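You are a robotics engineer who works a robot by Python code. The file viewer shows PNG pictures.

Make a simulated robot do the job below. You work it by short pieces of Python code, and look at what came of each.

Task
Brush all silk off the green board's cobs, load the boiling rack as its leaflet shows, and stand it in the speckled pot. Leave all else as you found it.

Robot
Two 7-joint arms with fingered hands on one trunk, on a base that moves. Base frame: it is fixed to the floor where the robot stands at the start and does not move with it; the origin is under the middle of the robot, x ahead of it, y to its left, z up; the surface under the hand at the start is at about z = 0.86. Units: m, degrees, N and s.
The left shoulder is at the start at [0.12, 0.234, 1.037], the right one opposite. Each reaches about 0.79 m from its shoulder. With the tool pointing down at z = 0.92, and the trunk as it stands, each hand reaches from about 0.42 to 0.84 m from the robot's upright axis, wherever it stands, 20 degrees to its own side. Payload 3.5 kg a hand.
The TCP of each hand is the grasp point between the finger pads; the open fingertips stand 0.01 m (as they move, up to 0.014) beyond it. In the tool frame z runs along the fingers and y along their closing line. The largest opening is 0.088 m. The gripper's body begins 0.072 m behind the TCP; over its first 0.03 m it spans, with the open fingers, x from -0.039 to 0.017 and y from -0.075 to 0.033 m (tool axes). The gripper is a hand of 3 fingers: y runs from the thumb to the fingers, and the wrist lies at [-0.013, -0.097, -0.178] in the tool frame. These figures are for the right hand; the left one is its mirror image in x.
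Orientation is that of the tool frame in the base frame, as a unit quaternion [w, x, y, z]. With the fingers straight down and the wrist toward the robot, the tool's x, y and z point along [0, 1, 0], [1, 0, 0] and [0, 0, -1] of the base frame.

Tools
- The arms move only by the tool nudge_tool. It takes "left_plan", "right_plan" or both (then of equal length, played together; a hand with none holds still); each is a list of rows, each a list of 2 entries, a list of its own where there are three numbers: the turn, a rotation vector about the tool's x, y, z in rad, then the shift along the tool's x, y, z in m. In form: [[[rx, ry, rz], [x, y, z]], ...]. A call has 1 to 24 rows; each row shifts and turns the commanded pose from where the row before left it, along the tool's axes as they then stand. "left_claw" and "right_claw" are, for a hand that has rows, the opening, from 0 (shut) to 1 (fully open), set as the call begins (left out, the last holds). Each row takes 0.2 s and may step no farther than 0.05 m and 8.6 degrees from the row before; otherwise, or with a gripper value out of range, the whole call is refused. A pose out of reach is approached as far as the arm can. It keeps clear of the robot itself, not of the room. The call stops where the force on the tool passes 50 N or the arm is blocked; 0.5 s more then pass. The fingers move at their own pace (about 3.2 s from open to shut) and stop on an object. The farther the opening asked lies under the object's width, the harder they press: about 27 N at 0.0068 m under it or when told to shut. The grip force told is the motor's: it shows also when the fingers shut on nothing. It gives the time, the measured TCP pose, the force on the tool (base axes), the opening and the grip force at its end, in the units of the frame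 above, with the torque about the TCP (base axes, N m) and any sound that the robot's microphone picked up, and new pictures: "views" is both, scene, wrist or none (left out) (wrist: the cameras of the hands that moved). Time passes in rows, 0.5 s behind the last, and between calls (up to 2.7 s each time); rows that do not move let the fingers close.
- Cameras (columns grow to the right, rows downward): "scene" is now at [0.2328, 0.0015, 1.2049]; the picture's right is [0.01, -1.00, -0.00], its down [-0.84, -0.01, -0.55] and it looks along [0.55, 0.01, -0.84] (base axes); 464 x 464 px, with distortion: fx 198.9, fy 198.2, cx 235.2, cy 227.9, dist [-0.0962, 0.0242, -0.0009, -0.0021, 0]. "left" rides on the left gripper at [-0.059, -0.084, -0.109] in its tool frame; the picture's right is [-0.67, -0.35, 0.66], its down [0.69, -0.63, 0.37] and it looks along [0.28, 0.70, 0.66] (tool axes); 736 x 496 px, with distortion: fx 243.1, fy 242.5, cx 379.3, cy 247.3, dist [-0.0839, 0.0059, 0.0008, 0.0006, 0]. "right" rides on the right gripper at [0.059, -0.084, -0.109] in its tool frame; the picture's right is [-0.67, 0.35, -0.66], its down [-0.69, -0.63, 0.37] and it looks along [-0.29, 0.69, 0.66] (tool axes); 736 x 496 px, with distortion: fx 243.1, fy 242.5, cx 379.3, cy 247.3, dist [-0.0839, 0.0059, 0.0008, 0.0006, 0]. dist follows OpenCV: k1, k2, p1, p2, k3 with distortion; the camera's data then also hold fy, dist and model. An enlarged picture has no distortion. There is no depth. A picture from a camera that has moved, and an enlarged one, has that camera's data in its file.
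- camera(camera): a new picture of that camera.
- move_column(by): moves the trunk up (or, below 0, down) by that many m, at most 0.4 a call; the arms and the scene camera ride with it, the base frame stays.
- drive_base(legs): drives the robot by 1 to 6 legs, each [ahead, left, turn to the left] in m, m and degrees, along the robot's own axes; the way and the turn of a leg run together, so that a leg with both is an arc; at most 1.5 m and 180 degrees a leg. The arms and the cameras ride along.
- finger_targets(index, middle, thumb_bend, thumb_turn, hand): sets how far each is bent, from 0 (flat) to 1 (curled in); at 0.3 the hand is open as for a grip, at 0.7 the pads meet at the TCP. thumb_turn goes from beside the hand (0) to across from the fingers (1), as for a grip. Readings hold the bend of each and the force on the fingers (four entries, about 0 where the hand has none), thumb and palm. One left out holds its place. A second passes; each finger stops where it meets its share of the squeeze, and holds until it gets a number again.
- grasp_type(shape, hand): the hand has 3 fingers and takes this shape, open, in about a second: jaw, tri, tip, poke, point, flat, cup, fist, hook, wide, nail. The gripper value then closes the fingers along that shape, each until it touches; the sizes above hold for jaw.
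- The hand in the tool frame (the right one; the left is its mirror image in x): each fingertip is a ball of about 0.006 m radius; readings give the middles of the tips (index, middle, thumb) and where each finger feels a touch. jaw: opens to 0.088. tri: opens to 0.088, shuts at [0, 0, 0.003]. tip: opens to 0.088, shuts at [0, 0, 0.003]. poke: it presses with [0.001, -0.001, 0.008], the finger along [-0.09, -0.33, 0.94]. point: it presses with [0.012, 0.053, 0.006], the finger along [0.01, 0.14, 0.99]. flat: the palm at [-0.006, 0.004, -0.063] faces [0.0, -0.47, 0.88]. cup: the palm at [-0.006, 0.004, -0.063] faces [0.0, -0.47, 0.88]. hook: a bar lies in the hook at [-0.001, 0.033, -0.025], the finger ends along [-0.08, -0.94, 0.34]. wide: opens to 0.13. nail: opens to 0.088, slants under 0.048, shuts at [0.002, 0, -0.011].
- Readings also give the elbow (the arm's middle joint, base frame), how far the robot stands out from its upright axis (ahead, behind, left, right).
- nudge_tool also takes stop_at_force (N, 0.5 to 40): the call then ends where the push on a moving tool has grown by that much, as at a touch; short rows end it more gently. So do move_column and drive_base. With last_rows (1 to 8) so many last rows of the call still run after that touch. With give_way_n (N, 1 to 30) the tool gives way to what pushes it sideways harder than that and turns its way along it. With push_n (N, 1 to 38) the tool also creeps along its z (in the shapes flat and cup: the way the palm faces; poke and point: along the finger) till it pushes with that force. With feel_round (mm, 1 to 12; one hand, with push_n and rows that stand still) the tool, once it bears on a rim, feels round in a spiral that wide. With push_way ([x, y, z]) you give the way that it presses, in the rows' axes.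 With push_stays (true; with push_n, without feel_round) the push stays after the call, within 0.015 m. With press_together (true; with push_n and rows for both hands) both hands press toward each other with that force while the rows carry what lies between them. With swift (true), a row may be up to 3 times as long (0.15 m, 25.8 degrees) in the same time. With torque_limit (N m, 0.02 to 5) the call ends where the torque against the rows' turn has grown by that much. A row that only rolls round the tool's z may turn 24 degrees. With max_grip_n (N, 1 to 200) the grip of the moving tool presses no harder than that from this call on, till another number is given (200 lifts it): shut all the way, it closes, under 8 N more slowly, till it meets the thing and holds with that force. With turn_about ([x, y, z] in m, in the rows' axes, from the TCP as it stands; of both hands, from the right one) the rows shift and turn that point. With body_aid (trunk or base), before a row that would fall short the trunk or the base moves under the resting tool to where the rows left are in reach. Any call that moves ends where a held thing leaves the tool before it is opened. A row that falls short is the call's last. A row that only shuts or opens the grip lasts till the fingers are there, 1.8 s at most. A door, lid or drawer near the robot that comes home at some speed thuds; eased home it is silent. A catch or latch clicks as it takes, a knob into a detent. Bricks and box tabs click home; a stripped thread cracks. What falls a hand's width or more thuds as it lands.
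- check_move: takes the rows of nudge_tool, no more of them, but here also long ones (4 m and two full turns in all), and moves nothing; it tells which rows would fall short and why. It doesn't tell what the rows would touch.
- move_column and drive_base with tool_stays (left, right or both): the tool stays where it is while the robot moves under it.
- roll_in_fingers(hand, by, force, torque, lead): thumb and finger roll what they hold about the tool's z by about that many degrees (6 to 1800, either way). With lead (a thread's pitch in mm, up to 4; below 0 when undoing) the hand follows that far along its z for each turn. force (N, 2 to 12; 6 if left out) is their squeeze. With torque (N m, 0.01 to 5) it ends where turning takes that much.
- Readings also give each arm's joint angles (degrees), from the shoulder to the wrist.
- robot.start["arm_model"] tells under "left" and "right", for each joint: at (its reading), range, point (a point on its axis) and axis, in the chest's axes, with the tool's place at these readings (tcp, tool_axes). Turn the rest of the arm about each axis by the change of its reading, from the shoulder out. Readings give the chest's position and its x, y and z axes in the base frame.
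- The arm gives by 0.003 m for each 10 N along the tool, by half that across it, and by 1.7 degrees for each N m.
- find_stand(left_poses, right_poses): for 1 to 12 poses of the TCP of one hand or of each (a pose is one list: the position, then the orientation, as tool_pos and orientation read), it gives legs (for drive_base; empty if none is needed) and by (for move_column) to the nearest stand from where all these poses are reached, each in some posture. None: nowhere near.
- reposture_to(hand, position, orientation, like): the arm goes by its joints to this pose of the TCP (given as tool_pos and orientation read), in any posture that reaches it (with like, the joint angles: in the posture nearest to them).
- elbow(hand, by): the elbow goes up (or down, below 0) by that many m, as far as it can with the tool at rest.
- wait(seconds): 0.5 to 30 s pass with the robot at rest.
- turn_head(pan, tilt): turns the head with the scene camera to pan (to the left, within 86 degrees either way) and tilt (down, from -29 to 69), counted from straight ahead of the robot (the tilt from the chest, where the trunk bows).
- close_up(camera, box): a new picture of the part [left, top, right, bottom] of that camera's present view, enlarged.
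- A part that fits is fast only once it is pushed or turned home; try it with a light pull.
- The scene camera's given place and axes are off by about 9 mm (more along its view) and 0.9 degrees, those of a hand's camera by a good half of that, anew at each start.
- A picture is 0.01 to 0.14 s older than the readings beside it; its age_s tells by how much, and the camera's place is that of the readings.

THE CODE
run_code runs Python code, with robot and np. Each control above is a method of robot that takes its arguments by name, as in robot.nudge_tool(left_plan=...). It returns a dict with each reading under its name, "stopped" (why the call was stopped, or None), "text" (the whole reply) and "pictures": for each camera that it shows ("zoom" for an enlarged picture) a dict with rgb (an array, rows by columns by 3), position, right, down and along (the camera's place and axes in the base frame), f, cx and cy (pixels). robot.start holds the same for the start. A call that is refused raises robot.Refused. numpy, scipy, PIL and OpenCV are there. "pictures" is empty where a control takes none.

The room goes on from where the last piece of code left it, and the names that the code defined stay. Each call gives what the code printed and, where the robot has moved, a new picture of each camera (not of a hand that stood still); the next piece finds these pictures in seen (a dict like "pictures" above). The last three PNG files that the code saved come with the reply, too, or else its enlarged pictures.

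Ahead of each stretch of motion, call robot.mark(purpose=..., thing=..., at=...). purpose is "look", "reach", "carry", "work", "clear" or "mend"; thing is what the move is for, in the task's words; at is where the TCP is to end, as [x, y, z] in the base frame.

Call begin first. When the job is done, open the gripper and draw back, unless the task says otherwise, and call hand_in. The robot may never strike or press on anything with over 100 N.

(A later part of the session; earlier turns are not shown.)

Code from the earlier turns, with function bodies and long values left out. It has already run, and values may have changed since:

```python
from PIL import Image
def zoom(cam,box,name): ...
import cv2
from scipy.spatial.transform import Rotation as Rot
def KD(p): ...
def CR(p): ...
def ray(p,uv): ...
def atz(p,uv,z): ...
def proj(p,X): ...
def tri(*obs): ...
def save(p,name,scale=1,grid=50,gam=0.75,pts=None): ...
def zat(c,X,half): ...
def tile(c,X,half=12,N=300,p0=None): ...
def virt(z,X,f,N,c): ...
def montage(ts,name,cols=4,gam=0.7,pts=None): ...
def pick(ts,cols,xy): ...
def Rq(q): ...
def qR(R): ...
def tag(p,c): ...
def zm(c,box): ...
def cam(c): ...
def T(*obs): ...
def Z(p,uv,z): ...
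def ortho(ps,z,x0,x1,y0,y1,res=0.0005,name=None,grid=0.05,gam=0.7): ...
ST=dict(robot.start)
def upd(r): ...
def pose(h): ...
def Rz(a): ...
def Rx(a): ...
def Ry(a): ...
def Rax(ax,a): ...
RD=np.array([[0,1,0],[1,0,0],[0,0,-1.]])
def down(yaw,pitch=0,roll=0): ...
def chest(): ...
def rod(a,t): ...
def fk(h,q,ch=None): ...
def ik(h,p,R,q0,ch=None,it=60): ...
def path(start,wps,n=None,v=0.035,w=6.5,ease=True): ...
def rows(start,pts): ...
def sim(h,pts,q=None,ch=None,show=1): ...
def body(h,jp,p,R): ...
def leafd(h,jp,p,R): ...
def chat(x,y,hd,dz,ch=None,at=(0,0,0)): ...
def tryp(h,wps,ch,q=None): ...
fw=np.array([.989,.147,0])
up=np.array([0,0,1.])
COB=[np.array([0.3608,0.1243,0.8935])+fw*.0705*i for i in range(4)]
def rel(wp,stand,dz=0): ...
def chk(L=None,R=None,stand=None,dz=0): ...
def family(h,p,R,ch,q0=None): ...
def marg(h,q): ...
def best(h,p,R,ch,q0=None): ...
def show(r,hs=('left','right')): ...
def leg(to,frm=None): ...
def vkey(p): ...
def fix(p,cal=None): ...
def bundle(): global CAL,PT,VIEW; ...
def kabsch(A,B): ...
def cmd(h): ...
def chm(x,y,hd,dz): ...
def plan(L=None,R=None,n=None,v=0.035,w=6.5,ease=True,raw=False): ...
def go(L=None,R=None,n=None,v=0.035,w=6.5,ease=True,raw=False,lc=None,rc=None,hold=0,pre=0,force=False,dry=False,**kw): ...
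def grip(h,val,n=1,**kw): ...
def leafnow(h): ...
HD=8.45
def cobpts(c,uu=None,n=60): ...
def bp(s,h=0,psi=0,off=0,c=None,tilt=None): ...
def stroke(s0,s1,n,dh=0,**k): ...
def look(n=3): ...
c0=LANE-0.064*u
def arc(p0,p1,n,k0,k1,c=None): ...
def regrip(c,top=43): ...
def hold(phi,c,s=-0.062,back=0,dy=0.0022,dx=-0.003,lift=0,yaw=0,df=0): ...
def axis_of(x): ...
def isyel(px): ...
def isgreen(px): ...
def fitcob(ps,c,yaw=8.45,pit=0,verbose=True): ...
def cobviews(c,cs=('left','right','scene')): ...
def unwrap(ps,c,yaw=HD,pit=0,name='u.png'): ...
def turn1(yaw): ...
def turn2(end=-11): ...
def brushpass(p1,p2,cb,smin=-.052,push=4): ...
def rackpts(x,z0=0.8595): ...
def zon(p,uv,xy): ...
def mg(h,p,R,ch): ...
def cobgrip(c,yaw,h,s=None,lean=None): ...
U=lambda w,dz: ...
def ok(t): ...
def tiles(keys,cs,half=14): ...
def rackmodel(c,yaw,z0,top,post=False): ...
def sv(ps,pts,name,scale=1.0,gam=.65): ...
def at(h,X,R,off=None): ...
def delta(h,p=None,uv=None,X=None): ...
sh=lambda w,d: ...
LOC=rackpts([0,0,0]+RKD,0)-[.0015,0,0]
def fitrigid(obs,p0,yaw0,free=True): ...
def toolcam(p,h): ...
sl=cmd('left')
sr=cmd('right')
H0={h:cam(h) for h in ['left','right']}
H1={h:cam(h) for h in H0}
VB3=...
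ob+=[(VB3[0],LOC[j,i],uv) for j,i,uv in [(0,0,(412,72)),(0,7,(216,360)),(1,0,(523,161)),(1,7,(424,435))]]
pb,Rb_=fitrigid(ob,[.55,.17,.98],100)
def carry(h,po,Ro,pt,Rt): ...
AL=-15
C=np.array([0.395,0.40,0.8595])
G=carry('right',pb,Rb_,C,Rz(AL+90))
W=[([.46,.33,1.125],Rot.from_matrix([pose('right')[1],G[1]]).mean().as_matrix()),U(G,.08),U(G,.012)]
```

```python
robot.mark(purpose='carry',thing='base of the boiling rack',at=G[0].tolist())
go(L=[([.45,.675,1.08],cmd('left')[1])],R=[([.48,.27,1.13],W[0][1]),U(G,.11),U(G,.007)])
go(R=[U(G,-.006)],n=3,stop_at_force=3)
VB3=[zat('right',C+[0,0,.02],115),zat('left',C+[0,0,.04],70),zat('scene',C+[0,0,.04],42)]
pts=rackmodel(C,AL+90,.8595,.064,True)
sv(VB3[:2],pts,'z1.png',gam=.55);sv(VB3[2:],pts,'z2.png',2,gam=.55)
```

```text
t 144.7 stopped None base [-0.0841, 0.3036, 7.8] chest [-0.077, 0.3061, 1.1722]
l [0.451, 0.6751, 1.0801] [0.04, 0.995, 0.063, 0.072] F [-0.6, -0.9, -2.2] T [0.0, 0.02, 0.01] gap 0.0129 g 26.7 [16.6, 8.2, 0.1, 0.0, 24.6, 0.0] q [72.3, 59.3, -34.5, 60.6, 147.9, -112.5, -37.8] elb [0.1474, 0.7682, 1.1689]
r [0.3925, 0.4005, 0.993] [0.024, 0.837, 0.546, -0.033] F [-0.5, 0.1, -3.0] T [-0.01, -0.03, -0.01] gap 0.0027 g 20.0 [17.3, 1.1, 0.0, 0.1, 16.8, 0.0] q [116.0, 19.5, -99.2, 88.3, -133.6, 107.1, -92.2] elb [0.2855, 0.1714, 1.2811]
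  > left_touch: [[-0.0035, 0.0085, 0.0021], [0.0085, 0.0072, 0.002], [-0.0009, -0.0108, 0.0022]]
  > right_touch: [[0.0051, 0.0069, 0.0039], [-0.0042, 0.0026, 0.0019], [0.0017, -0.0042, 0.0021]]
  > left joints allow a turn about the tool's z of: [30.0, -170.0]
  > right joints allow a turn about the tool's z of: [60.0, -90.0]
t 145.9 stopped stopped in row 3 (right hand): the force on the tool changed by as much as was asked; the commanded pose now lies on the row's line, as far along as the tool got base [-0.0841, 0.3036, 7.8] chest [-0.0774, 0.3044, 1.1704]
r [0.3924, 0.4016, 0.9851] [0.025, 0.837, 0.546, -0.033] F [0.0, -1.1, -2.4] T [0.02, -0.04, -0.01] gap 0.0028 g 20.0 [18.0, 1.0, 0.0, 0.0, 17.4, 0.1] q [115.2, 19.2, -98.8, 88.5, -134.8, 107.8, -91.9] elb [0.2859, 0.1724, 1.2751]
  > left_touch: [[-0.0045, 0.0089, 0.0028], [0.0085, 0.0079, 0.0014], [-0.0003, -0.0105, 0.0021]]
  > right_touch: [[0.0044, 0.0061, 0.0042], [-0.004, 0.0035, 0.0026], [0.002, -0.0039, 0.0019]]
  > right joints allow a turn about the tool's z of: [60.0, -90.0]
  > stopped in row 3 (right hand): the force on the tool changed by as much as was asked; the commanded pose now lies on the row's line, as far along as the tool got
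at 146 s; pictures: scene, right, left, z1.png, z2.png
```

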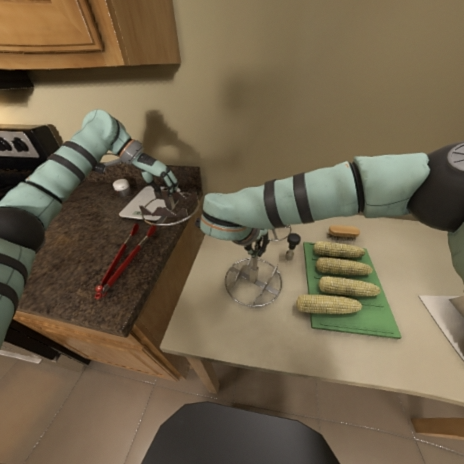

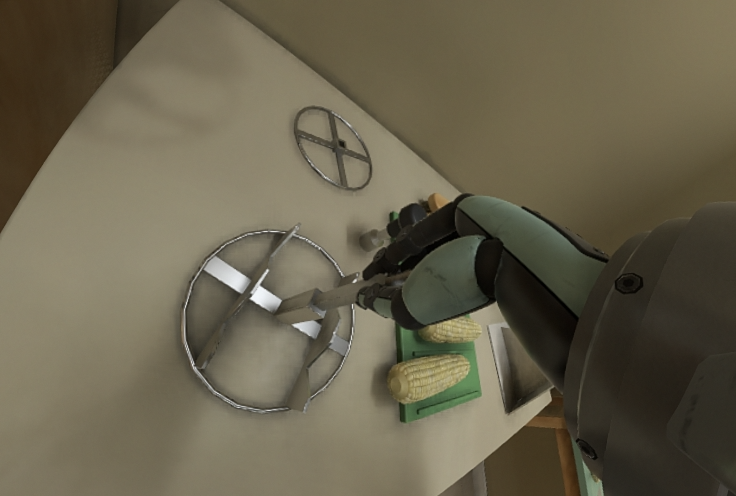

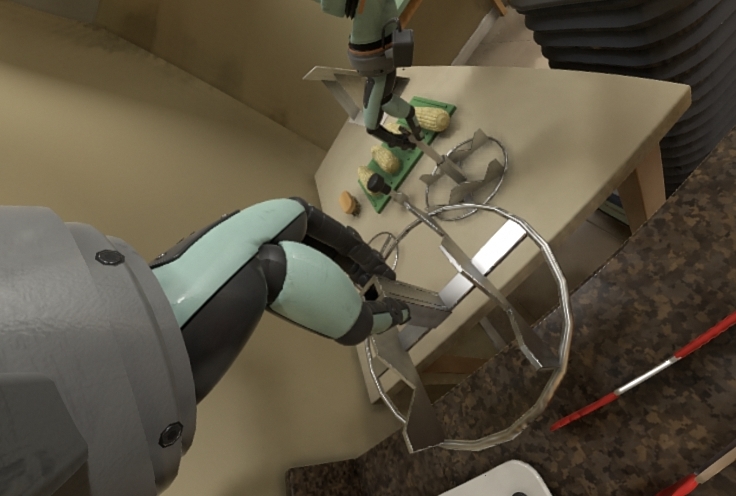

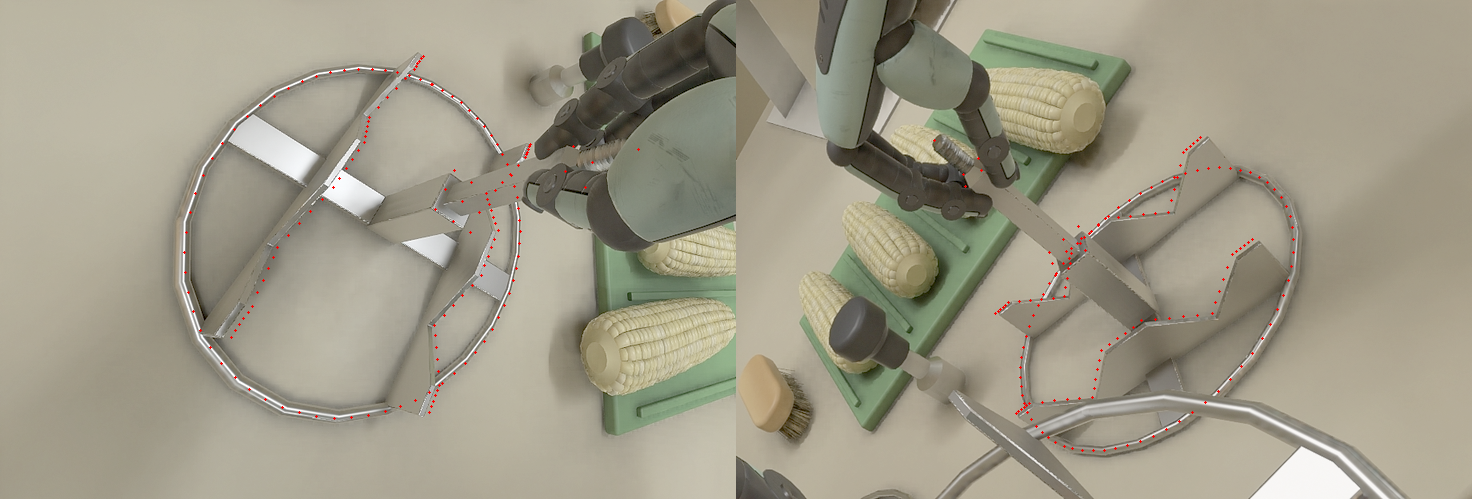

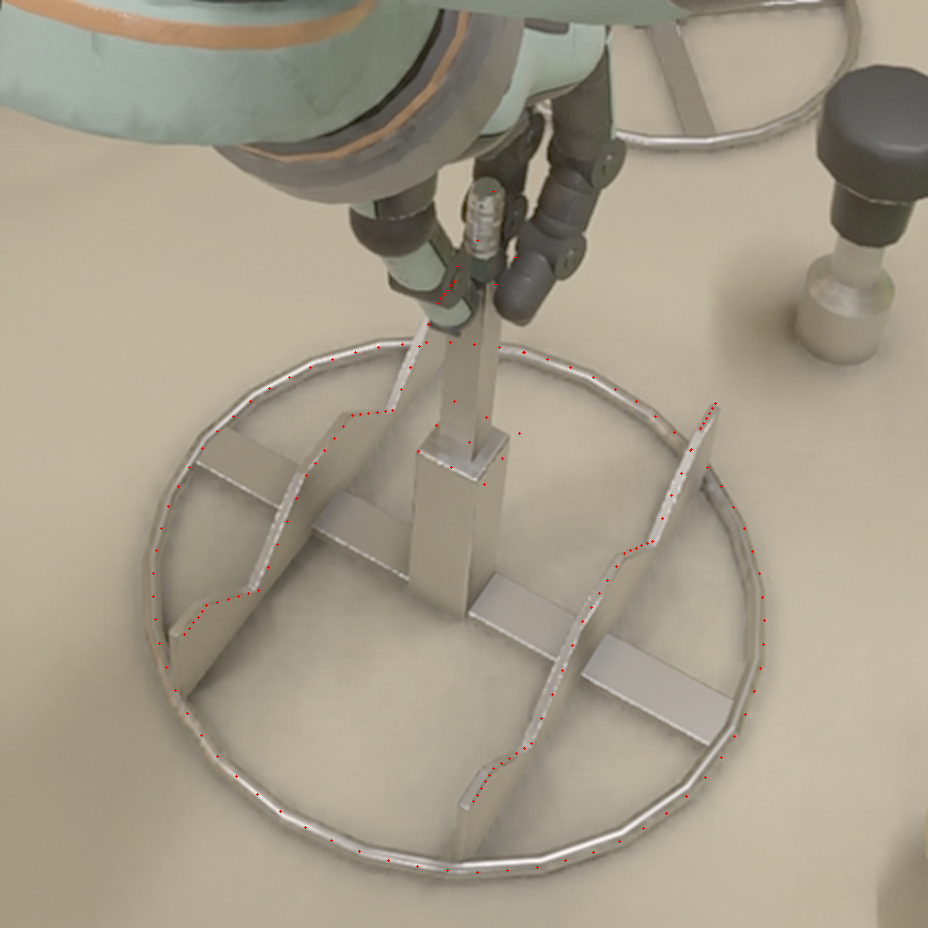

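```python
x0=fitcob(cobviews(c0,('scene','right')),c0);c0n=x0[:3].copy();c0n[2]=.894
SG=-.033;LEAN=-20
def cg(c,yaw,dy=0,s=None,lean=None):
    return at('right',np.array(c)+Rz(yaw)@[0,-(s or SG),0],down(yaw,0,lean or LEAN),[-.001,dy,.003])
def slot(tier,side):
    a=AL+90*tier;return C+Rz(a)@[side*.036,0,0]+[0,0,.0405+.064*tier],a
s=cmd('right')
for c,yw,sl_ in [(c0n,x0[3],slot(0,1)),(COB[1],HD,slot(0,-1)),(COB[2],HD,slot(1,1)),(COB[3],HD,slot(1,-1))]:
    g=cg(c,yw);p=cg(*sl_)
    W=[U(s,.06),U(g,.08),g,U(g,.1),U(p,.08),p]
    print(ok(chk(R=W)),'|',ok(chk(R=W,stand=(-.084+.024,.304,7.8),dz=-.06)))
p=zat('scene',c0,40);sv([p],cobpts(c0n,axis_of([0,0,0,x0[3],0])),'z1.png',2)
```

```text
cob [ 0.3609  0.1894  0.8924 12.7519 -0.0066] 121 0.34
ok | ok
ok | ok
ok | ok
ok | ok
at 146 s; pictures: scene, z1.png
```

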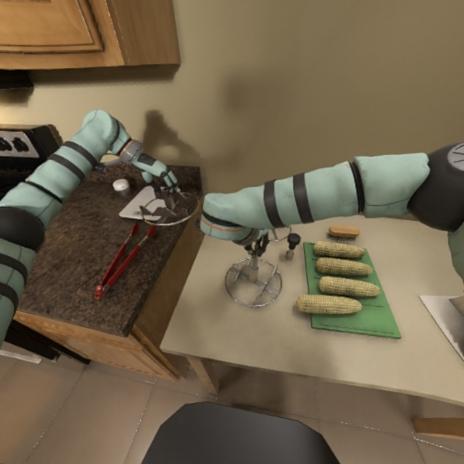

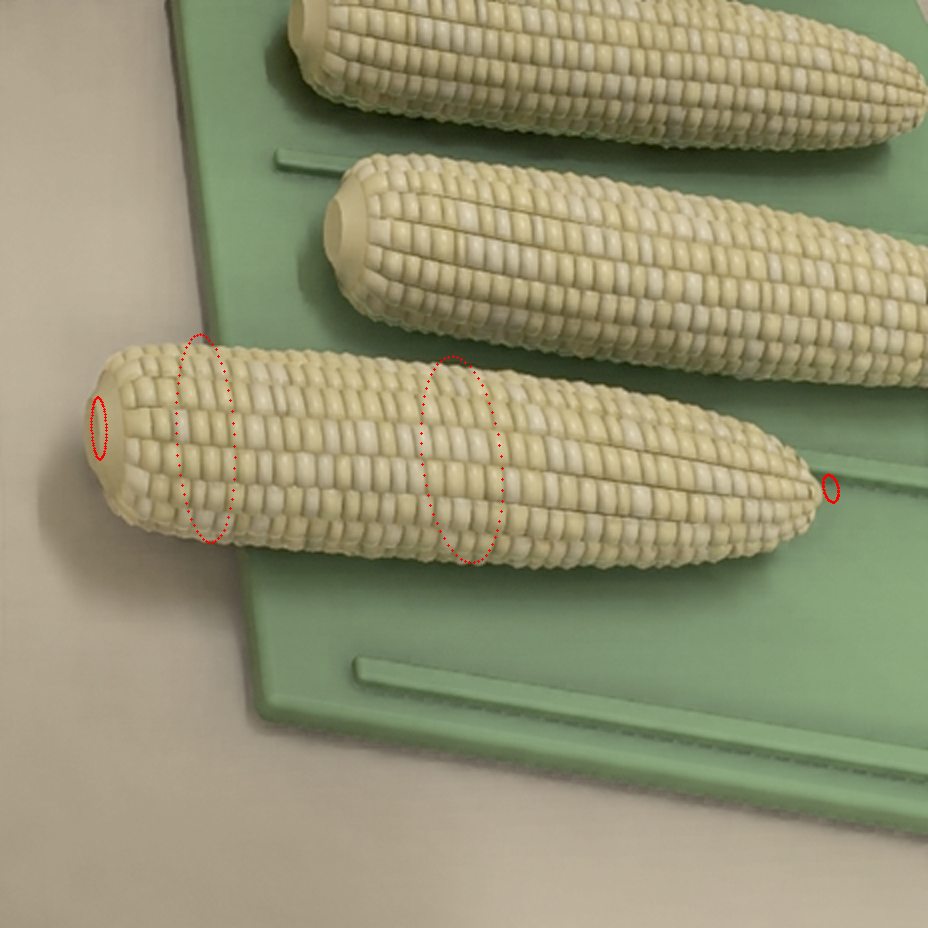

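```python
c0n=np.array([.360,.1905,.8935]);yw0=12.7
g=cg(c0n,yw0)
robot.mark(purpose='reach',thing='first cob',at=g[0].tolist())
s=cmd('right')
go(R=[U(s,.055),([.37,.30,1.035],down(-5,0,-12)),U(g,.05)],rc=.62,pre=2)
VB3=[zat('left',C+[0,0,.04],70),zat('scene',C+[0,0,.04],42)]
sv(VB3,rackmodel(C,AL+90,.8595,.064,True),'z1.png',1.3,gam=.55)
V=cobviews(c0n,('scene','right'));x0=fitcob(V,c0n,yw0);x0=fitcob(V[1:],c0n,yw0)
sv(V,cobpts(c0n,axis_of([0,0,0,yw0,0])),'z2.png',1.3);print(delta('right'))
```

```text
t 150.4 stopped None base [-0.0841, 0.3035, 7.8] chest [-0.0766, 0.3053, 1.1702]
r [0.3529, 0.2231, 0.9478] [0.134, 0.616, 0.768, -0.112] F [0.3, -0.2, 0.1] T [0.0, 0.0, -0.04] gap 0.0533 g 0.2 [0.1, 0.0, 0.1, 0.0, 0.0, 0.0] q [114.6, 47.0, -114.2, 130.8, -154.2, 93.8, -103.2] elb [0.2871, 0.029, 1.2995]
  > left_touch: [[-0.0035, 0.009, 0.0025], [0.0076, 0.0095, 0.0025], [0.0007, -0.0098, 0.0018]]
  > right joints allow a turn about the tool's z of: [320.0, -60.0]
cob [ 0.36    0.1906  0.8934 12.9589  0.4459] 47 0.41
cob [ 0.3602  0.1906  0.8931 12.896   0.3018] 42 0.41
[ 0.0023 -0.0006  0.0018]
at 150 s; pictures: scene, right, z1.png, z2.png
```

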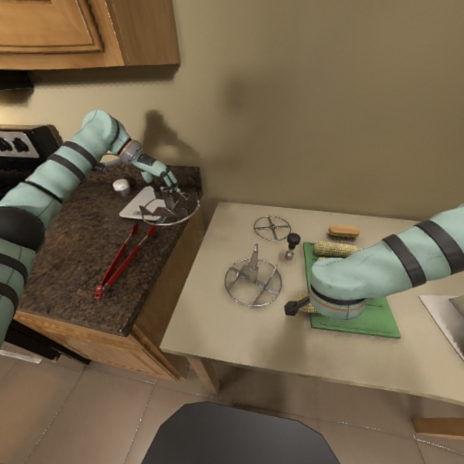

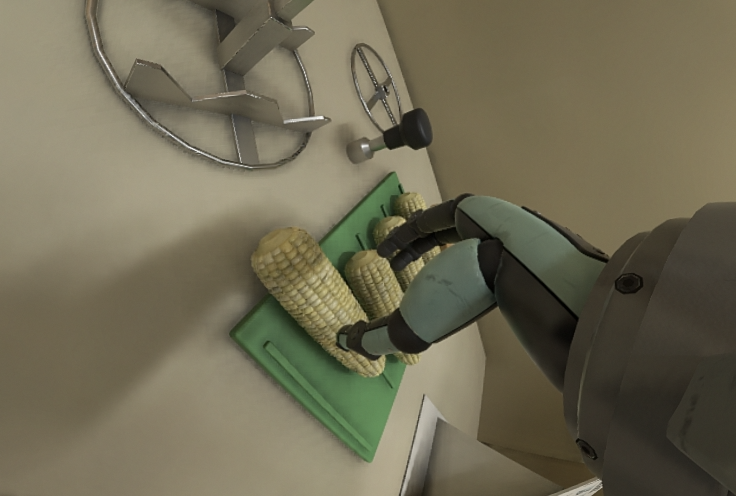

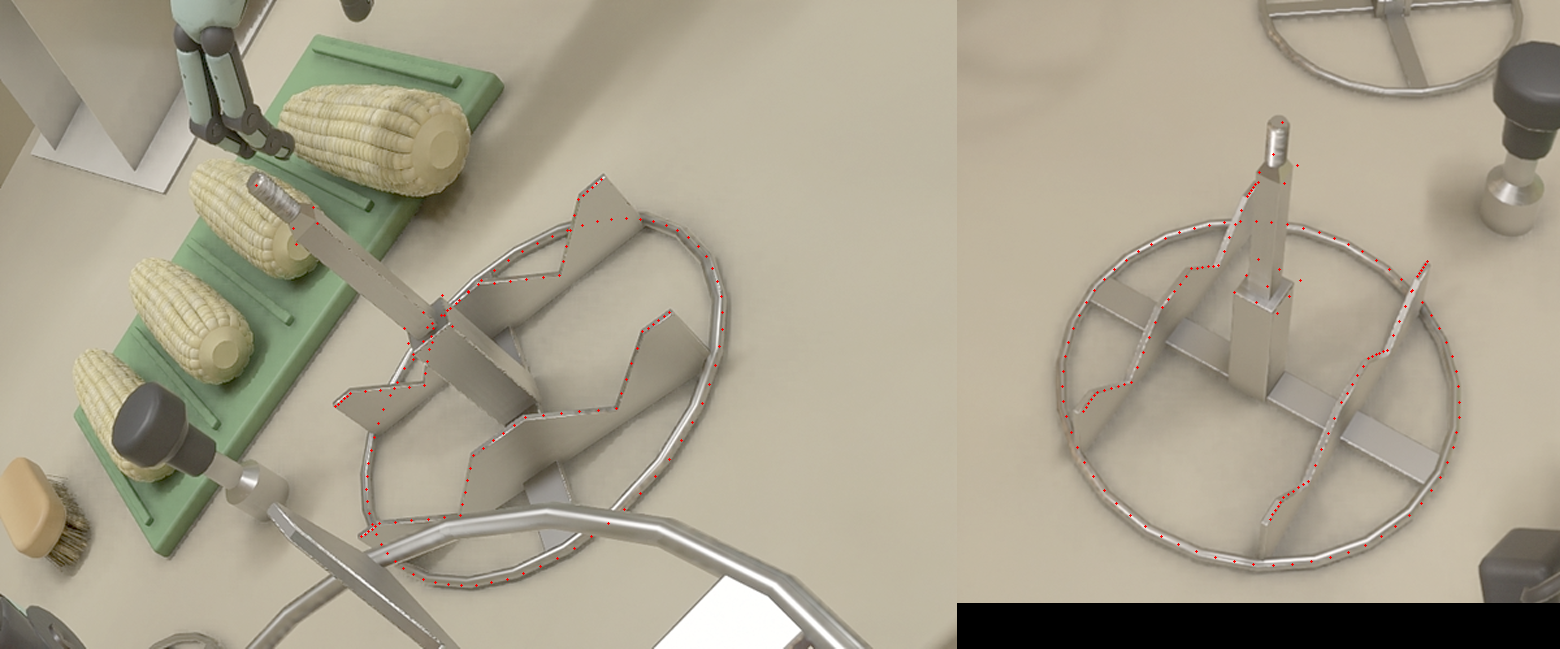

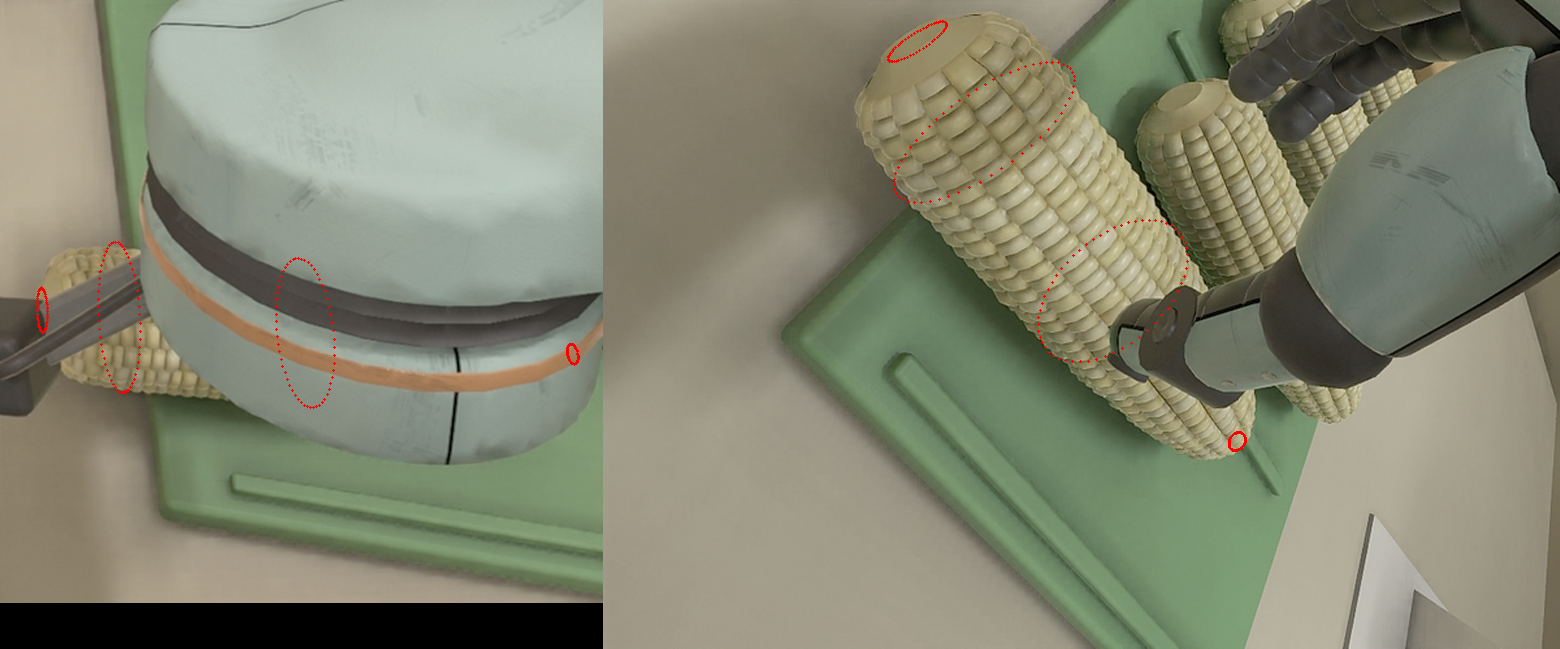

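```python
C=np.array([0.395,0.4012,0.8597])
g=sh(cg(c0n,yw0),[-.001,0,-.0015])
go(R=[U(g,.02),g],n=4)
grip('right',0,2,max_grip_n=25);print(ST['right_fingertips'])
H0=cam('right');g0=cmd('right')
robot.mark(purpose='carry',thing='first cob',at=cg(*slot(0,1))[0].tolist())
go(R=[U(g,.07)],v=.025)
H1=cam('right')
Image.fromarray(np.hstack([H0['rgb'][100:496,200:560],H1['rgb'][100:496,200:560]])).save('z1.png')
V=[zat('left',c0n+[0,0,.07],45),zat('scene',c0n+[0,0,.07],45)];sv(V,cobpts(c0n+[0,0,.07],axis_of([0,0,0,yw0,0])),'z2.png',1.3)
```

```text
t 151.7 stopped None base [-0.0841, 0.3036, 7.8] chest [-0.077, 0.305, 1.1677]
r [0.3524, 0.2247, 0.8962] [0.135, 0.617, 0.767, -0.112] F [0.2, -0.3, 0.2] T [-0.01, -0.02, 0.01] gap 0.0533 g 0.0 [0.1, 0.0, 0.0, 0.1, 0.0, 0.0] q [108.4, 42.5, -117.0, 127.8, -161.4, 94.3, -98.9] elb [0.3006, 0.0417, 1.2576]
  > left_touch: [[-0.0046, 0.0091, 0.0031], [0.0076, 0.0086, 0.0025], [-0.0002, -0.0096, 0.0018]]
  > right joints allow a turn about the tool's z of: [310.0, -60.0]
t 153.5 stopped None base [-0.0841, 0.3036, 7.8] chest [-0.0771, 0.3052, 1.1677]
r [0.3525, 0.2246, 0.8965] [0.135, 0.617, 0.767, -0.112] F [0.6, 0.2, 2.5] T [-0.02, 0.02, -0.03] gap 0.033 g 24.9 [14.9, 8.4, 0.0, 0.0, 22.7, 0.0] q [108.4, 42.6, -117.0, 127.8, -161.3, 94.3, -99.0] elb [0.3006, 0.0417, 1.2576]
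  > left_mean force: [0.04, -0.01, -2.01]
  > left_touch: [[-0.0043, 0.0095, 0.0028], [0.0082, 0.0091, 0.0022], [-0.0004, -0.0093, 0.0021]]
  > right_mean force: [-0.01, -0.03, 0.45]
  > right_touch: [[0.0038, 0.0209, 0.0023], [-0.0085, 0.0213, 0.0039], [0.0012, -0.0218, 0.0031]]
  > right joints allow a turn about the tool's z of: [310.0, -60.0]
[[0.0043, 0.0233, 0.0031], [-0.0101, 0.0232, 0.0033], [0.0005, -0.0249, 0.0021]]
t 154.8 stopped None base [-0.0841, 0.3036, 7.8] chest [-0.0766, 0.3051, 1.1676]
r [0.3516, 0.2238, 0.9647] [0.135, 0.616, 0.768, -0.111] F [-0.1, -0.1, -1.6] T [0.02, 0.04, -0.01] gap 0.0317 g 25.0 [14.4, 6.9, 0.1, 0.0, 21.4, 0.0] q [117.3, 48.8, -112.8, 132.1, -151.3, 94.2, -104.9] elb [0.282, 0.0222, 1.3106]
  > left_touch: [[-0.0034, 0.0095, 0.0033], [0.0077, 0.0092, 0.0023], [-0.0004, -0.0097, 0.0024]]
  > right_touch: [[0.0047, 0.0222, 0.0016], [-0.0084, 0.0196, 0.0043], [0.0008, -0.0221, 0.002]]
  > right joints allow a turn about the tool's z of: [320.0, -60.0]
at 155 s; pictures: scene, right, z1.png, z2.png
```

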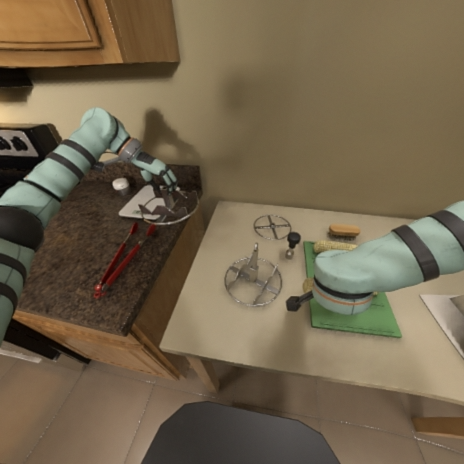

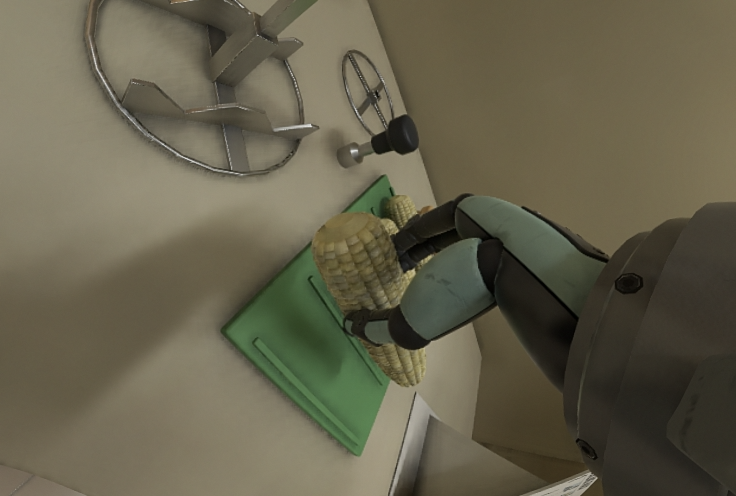

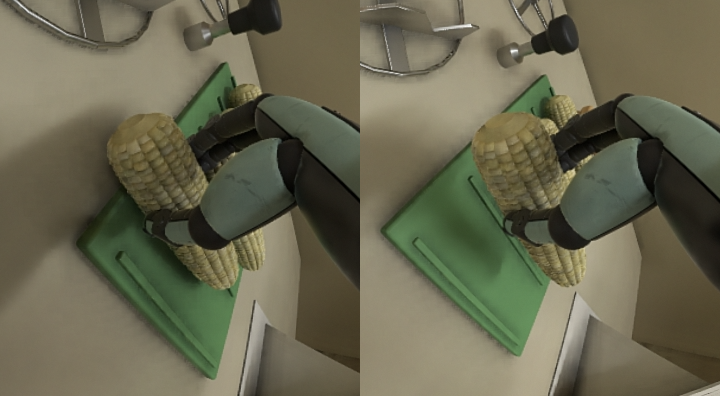

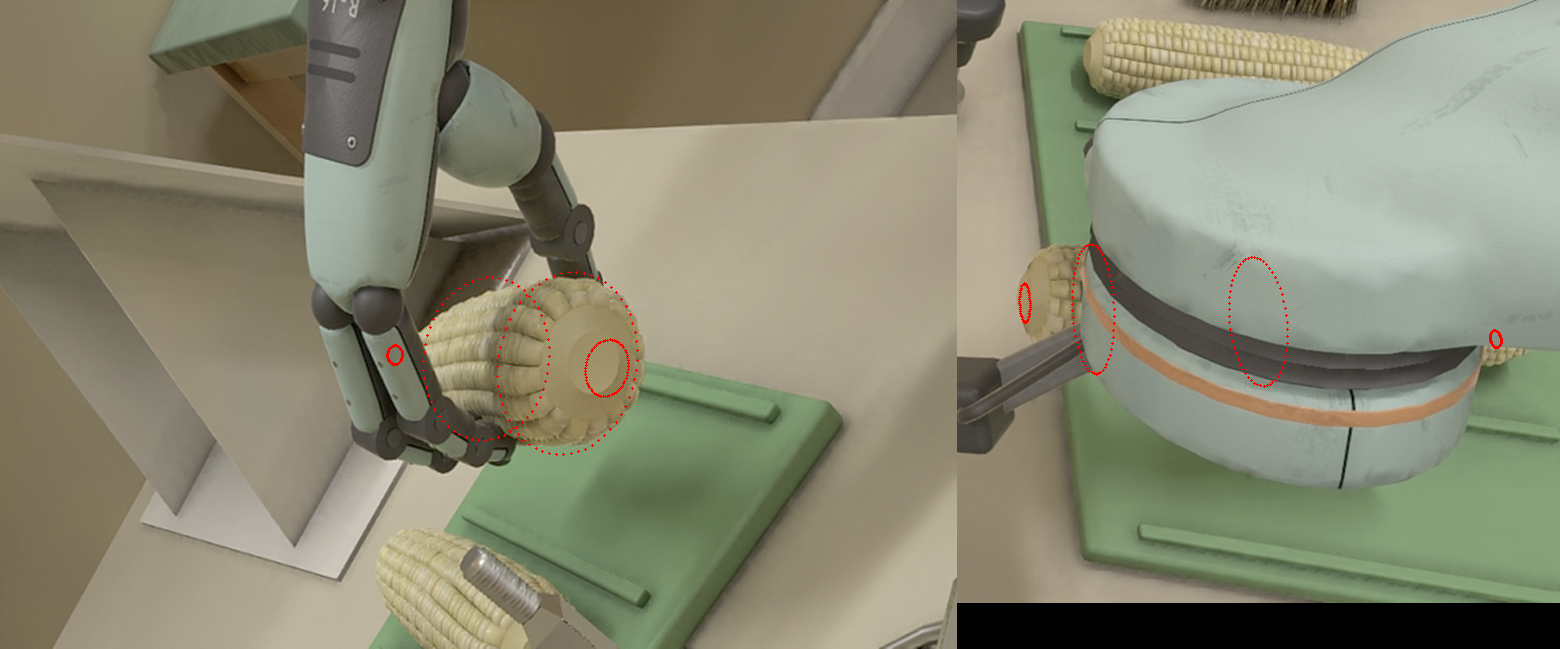

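```python
c,a=slot(0,1);p=cg(c,a,dy=-.001);ey=Rz(a)@[1,0,0];es=Rz(a)@[0,1,0]
go(R=[([.41,.31,1.04],down(0,0,LEAN)),sh(U(p,.135),.012*ey+.003*es),sh(U(p,.06),.003*ey+.003*es),U(p,.012)])
V=[zat('left',c+[0,0,.03],70),zat('right',c+[0,0,.012],140)];sv(V,cobpts(c+[0,0,.012],axis_of([0,0,0,a,-3])),'z1.png',1.1);print(delta('right'))
sv([zat('scene',C+[0,0,.06],45)],None,'z2.png',2)
```

```text
t 158.1 stopped None base [-0.0841, 0.3036, 7.8] chest [-0.0782, 0.3043, 1.1747]
r [0.4411, 0.4246, 0.914] [0.106, 0.781, 0.6, -0.138] F [-0.4, 0.0, -2.2] T [0.06, -0.03, 0.01] gap 0.0316 g 24.7 [15.6, 7.3, 0.1, 0.0, 22.8, 0.0] q [107.9, 0.0, -109.0, 53.9, -129.5, 101.4, -117.7] elb [0.2583, 0.2489, 1.2048]
  > left_touch: [[-0.0037, 0.009, 0.0028], [0.008, 0.0089, 0.0023], [-0.0003, -0.0096, 0.0021]]
  > right_touch: [[0.0041, 0.0212, 0.0027], [-0.009, 0.02, 0.004], [0.0009, -0.0217, 0.0028]]
  > right joints allow a turn about the tool's z of: [0.0, -60.0]
[ 0.0013 -0.0003 -0.0004]
at 158 s; pictures: scene, right, z1.png, z2.png
```

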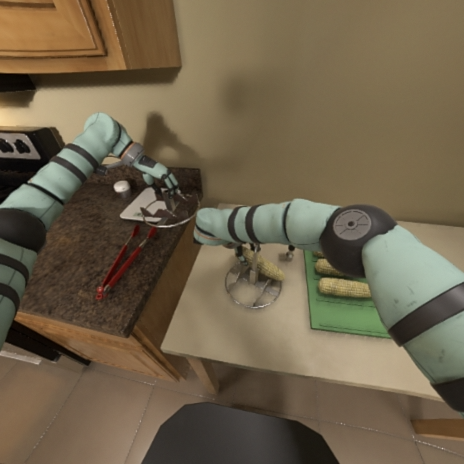

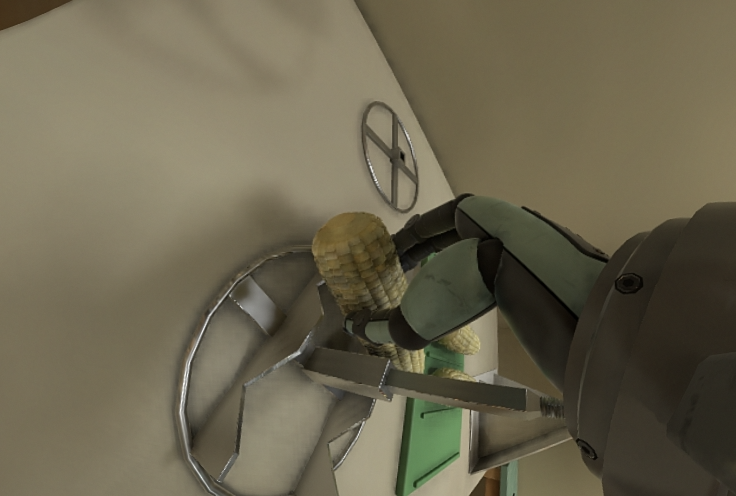

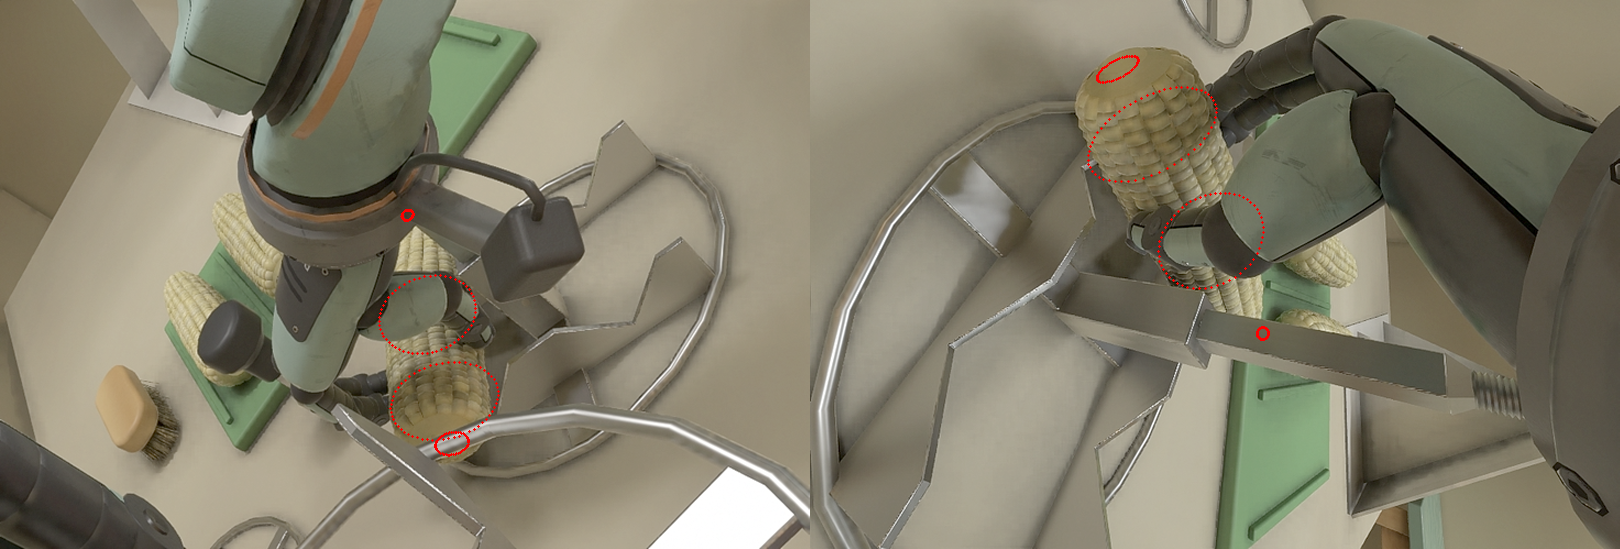

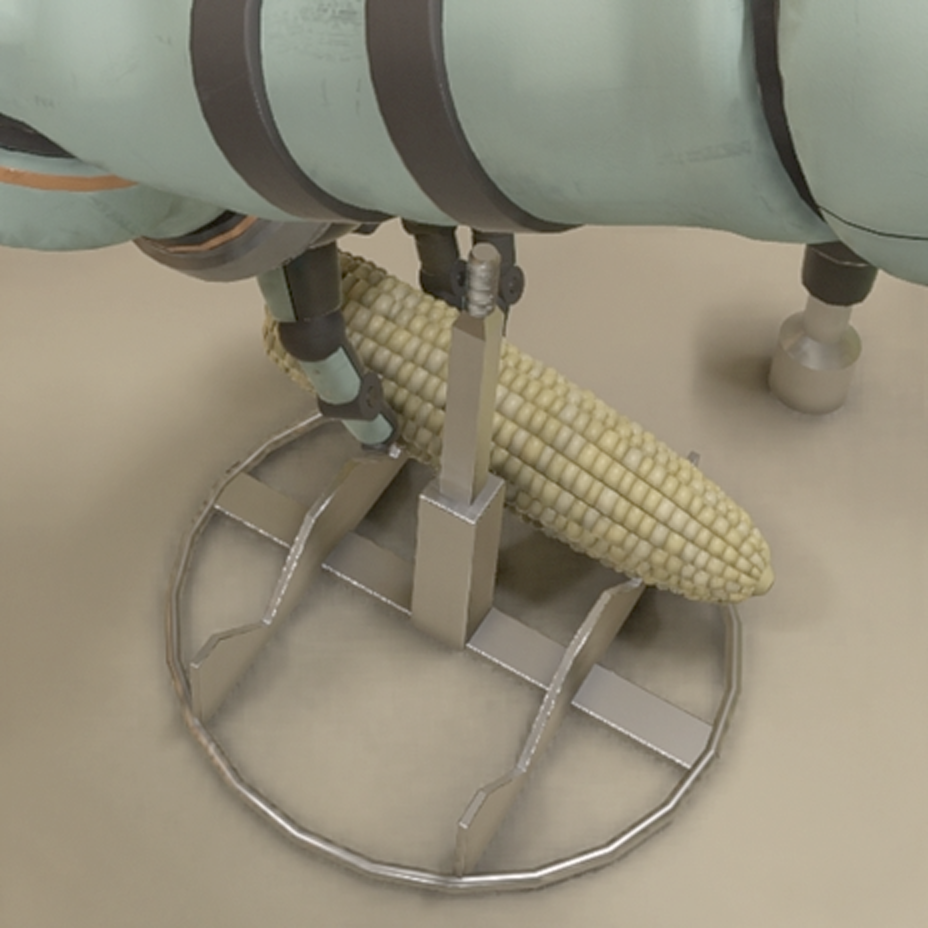

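```python
q=zat('scene',C+[0,0,.06],45);ref=Z(q,(483/2,252/2),1.017)-C
t=Z(q,(766/2,586/2),.907)-ref*[1,1,0]-c;print(ref,t@ey,t@es)
cor=-np.degrees((t@ey)/.118);print(cor)
p2=(p[0]+[-.001,0,-.006],Rz(np.clip(cor,-3,3))@p[1])
go(R=[U(p2,.008),p2],n=4,stop_at_force=3.5)
sv([zat('scene',C+[0,0,.06],45)],np.r_[rackmodel(C,AL+90,.8597,.064,True),cobpts(c,axis_of([0,0,0,a,-3]))],'z2.png',2)
```

```text
[-0.0003  0.0002  0.1573] -0.009254824935824224 -0.08129783365331518
4.493749228433568
t 159.5 stopped stopped in row 4 (right hand): the force on the tool changed by as much as was asked; the commanded pose now lies on the row's line, as far along as the tool got base [-0.0841, 0.3036, 7.8] chest [-0.0779, 0.3045, 1.1746]
r [0.4385, 0.4254, 0.9034] [0.108, 0.767, 0.617, -0.136] F [-0.9, -0.7, -1.8] T [0.01, 0.01, -0.04] gap 0.0318 g 24.8 [15.3, 7.9, 0.0, 0.0, 22.9, 0.0] q [107.1, 0.2, -109.3, 55.5, -130.2, 99.3, -116.9] elb [0.2583, 0.2456, 1.2013]
  > left_touch: [[-0.0038, 0.0088, 0.0031], [0.0079, 0.0086, 0.0016], [0.0001, -0.0097, 0.0016]]
  > right_touch: [[0.0043, 0.0205, 0.0032], [-0.0094, 0.0205, 0.0044], [0.0009, -0.0226, 0.0027]]
  > right joints allow a turn about the tool's z of: [10.0, -60.0]
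  > stopped in row 4 (right hand): the force on the tool changed by as much as was asked; the commanded pose now lies on the row's line, as far along as the tool got
at 160 s; pictures: scene, right, z2.png
```

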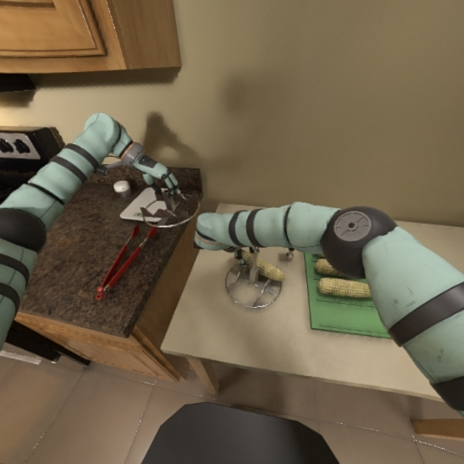

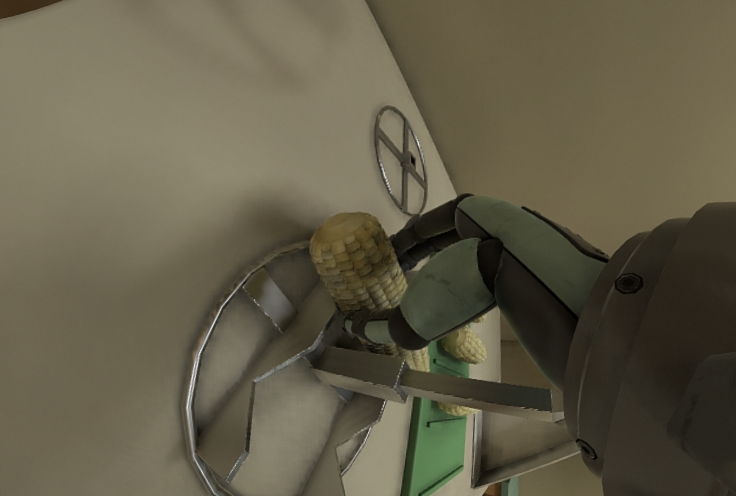

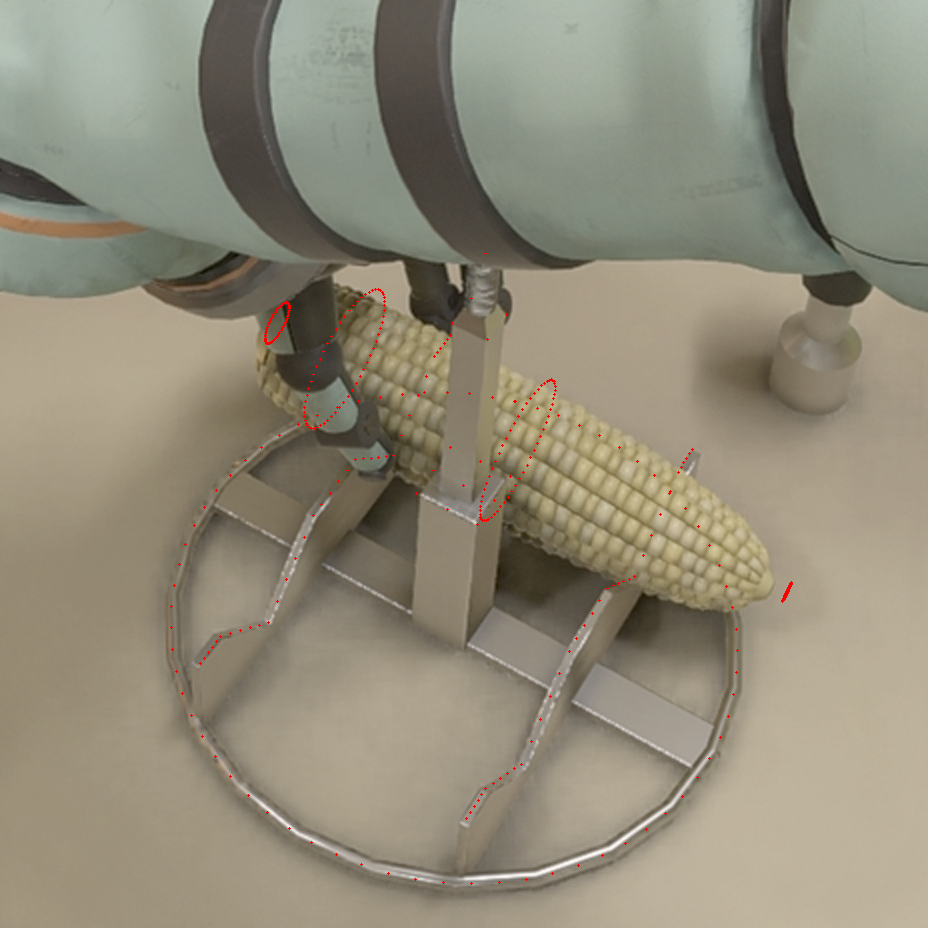

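```python
s=cmd('right');s1=sh(s,.002*ey-.002*es-.0015*up)
go(R=[s1],n=2,hold=2,rc=.62)
CB={}
x1=fitcob(cobviews(COB[1],('scene','left')),COB[1]-.0015*fw);CB[1]=COB[1]-.002*fw
g=cg(CB[1],HD)
robot.mark(purpose='reach',thing='second cob',at=g[0].tolist())
go(R=[sh(U(s1,.05),.003*es),sh(U(s1,.135),.003*es+.006*ey),([.43,.29,1.03],down(0,0,LEAN)),U(g,.05)],v=.04)
sv([zat('scene',C+[0,0,.06],45),zat('left',C+[0,0,.04],70)],np.r_[rackmodel(C,AL+90,.8597,.064,True),cobpts(c,axis_of([0,0,0,a,-3]))],'z1.png',1.3)
V=cobviews(CB[1],('right',));x0=fitcob(V,CB[1]);sv(V,cobpts(CB[1]),'z2.png',1.3);print(delta('right'),CB[1])
```

```text
t 160.9 stopped None base [-0.0841, 0.3036, 7.8] chest [-0.0783, 0.3044, 1.1746]
r [0.44, 0.4236, 0.9033] [0.109, 0.766, 0.618, -0.136] F [-0.3, 0.7, 0.3] T [-0.01, -0.03, -0.02] gap 0.056 g 0.0 [0.0, 0.0, 0.0, 0.0, 0.0, 0.0] q [106.9, 0.6, -109.4, 55.8, -130.3, 98.9, -116.9] elb [0.266, 0.2447, 1.2026]
  > left_mean force: [-0.13, 0.26, -2.03]
  > left_touch: [[-0.0039, 0.0092, 0.0033], [0.0078, 0.0092, 0.0014], [-0.0007, -0.0104, 0.0027]]
  > right_mean force: [-0.45, 0.28, -0.06]
  > right joints allow a turn about the tool's z of: [10.0, -60.0]
cob [ 0.4271  0.1342  0.8967  9.4505 -2.4614] 53 0.28
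t 164.5 stopped None base [-0.0841, 0.3036, 7.8] chest [-0.0782, 0.3048, 1.175]
r [0.4241, 0.1699, 0.9481] [0.131, 0.645, 0.745, -0.113] F [-0.4, -1.4, 0.3] T [-0.01, -0.02, 0.02] gap 0.0557 g 0.1 [0.0, 0.0, 0.0, 0.0, 0.1, 0.0] q [111.5, 56.2, -117.4, 120.9, -152.2, 82.7, -109.8] elb [0.2745, -0.0221, 1.293]
  > left_touch: [[-0.004, 0.0086, 0.003], [0.0079, 0.0092, 0.0026], [-0.0002, -0.0102, 0.0028]]
  > right joints allow a turn about the tool's z of: [320.0, -50.0]
cob [0.4291 0.1347 0.8918 7.7149 0.2191] 57 0.33
[0.0018 0.001  0.0016] [0.4285 0.1344 0.8935]
at 165 s; pictures: scene, right, z1.png, z2.png
```

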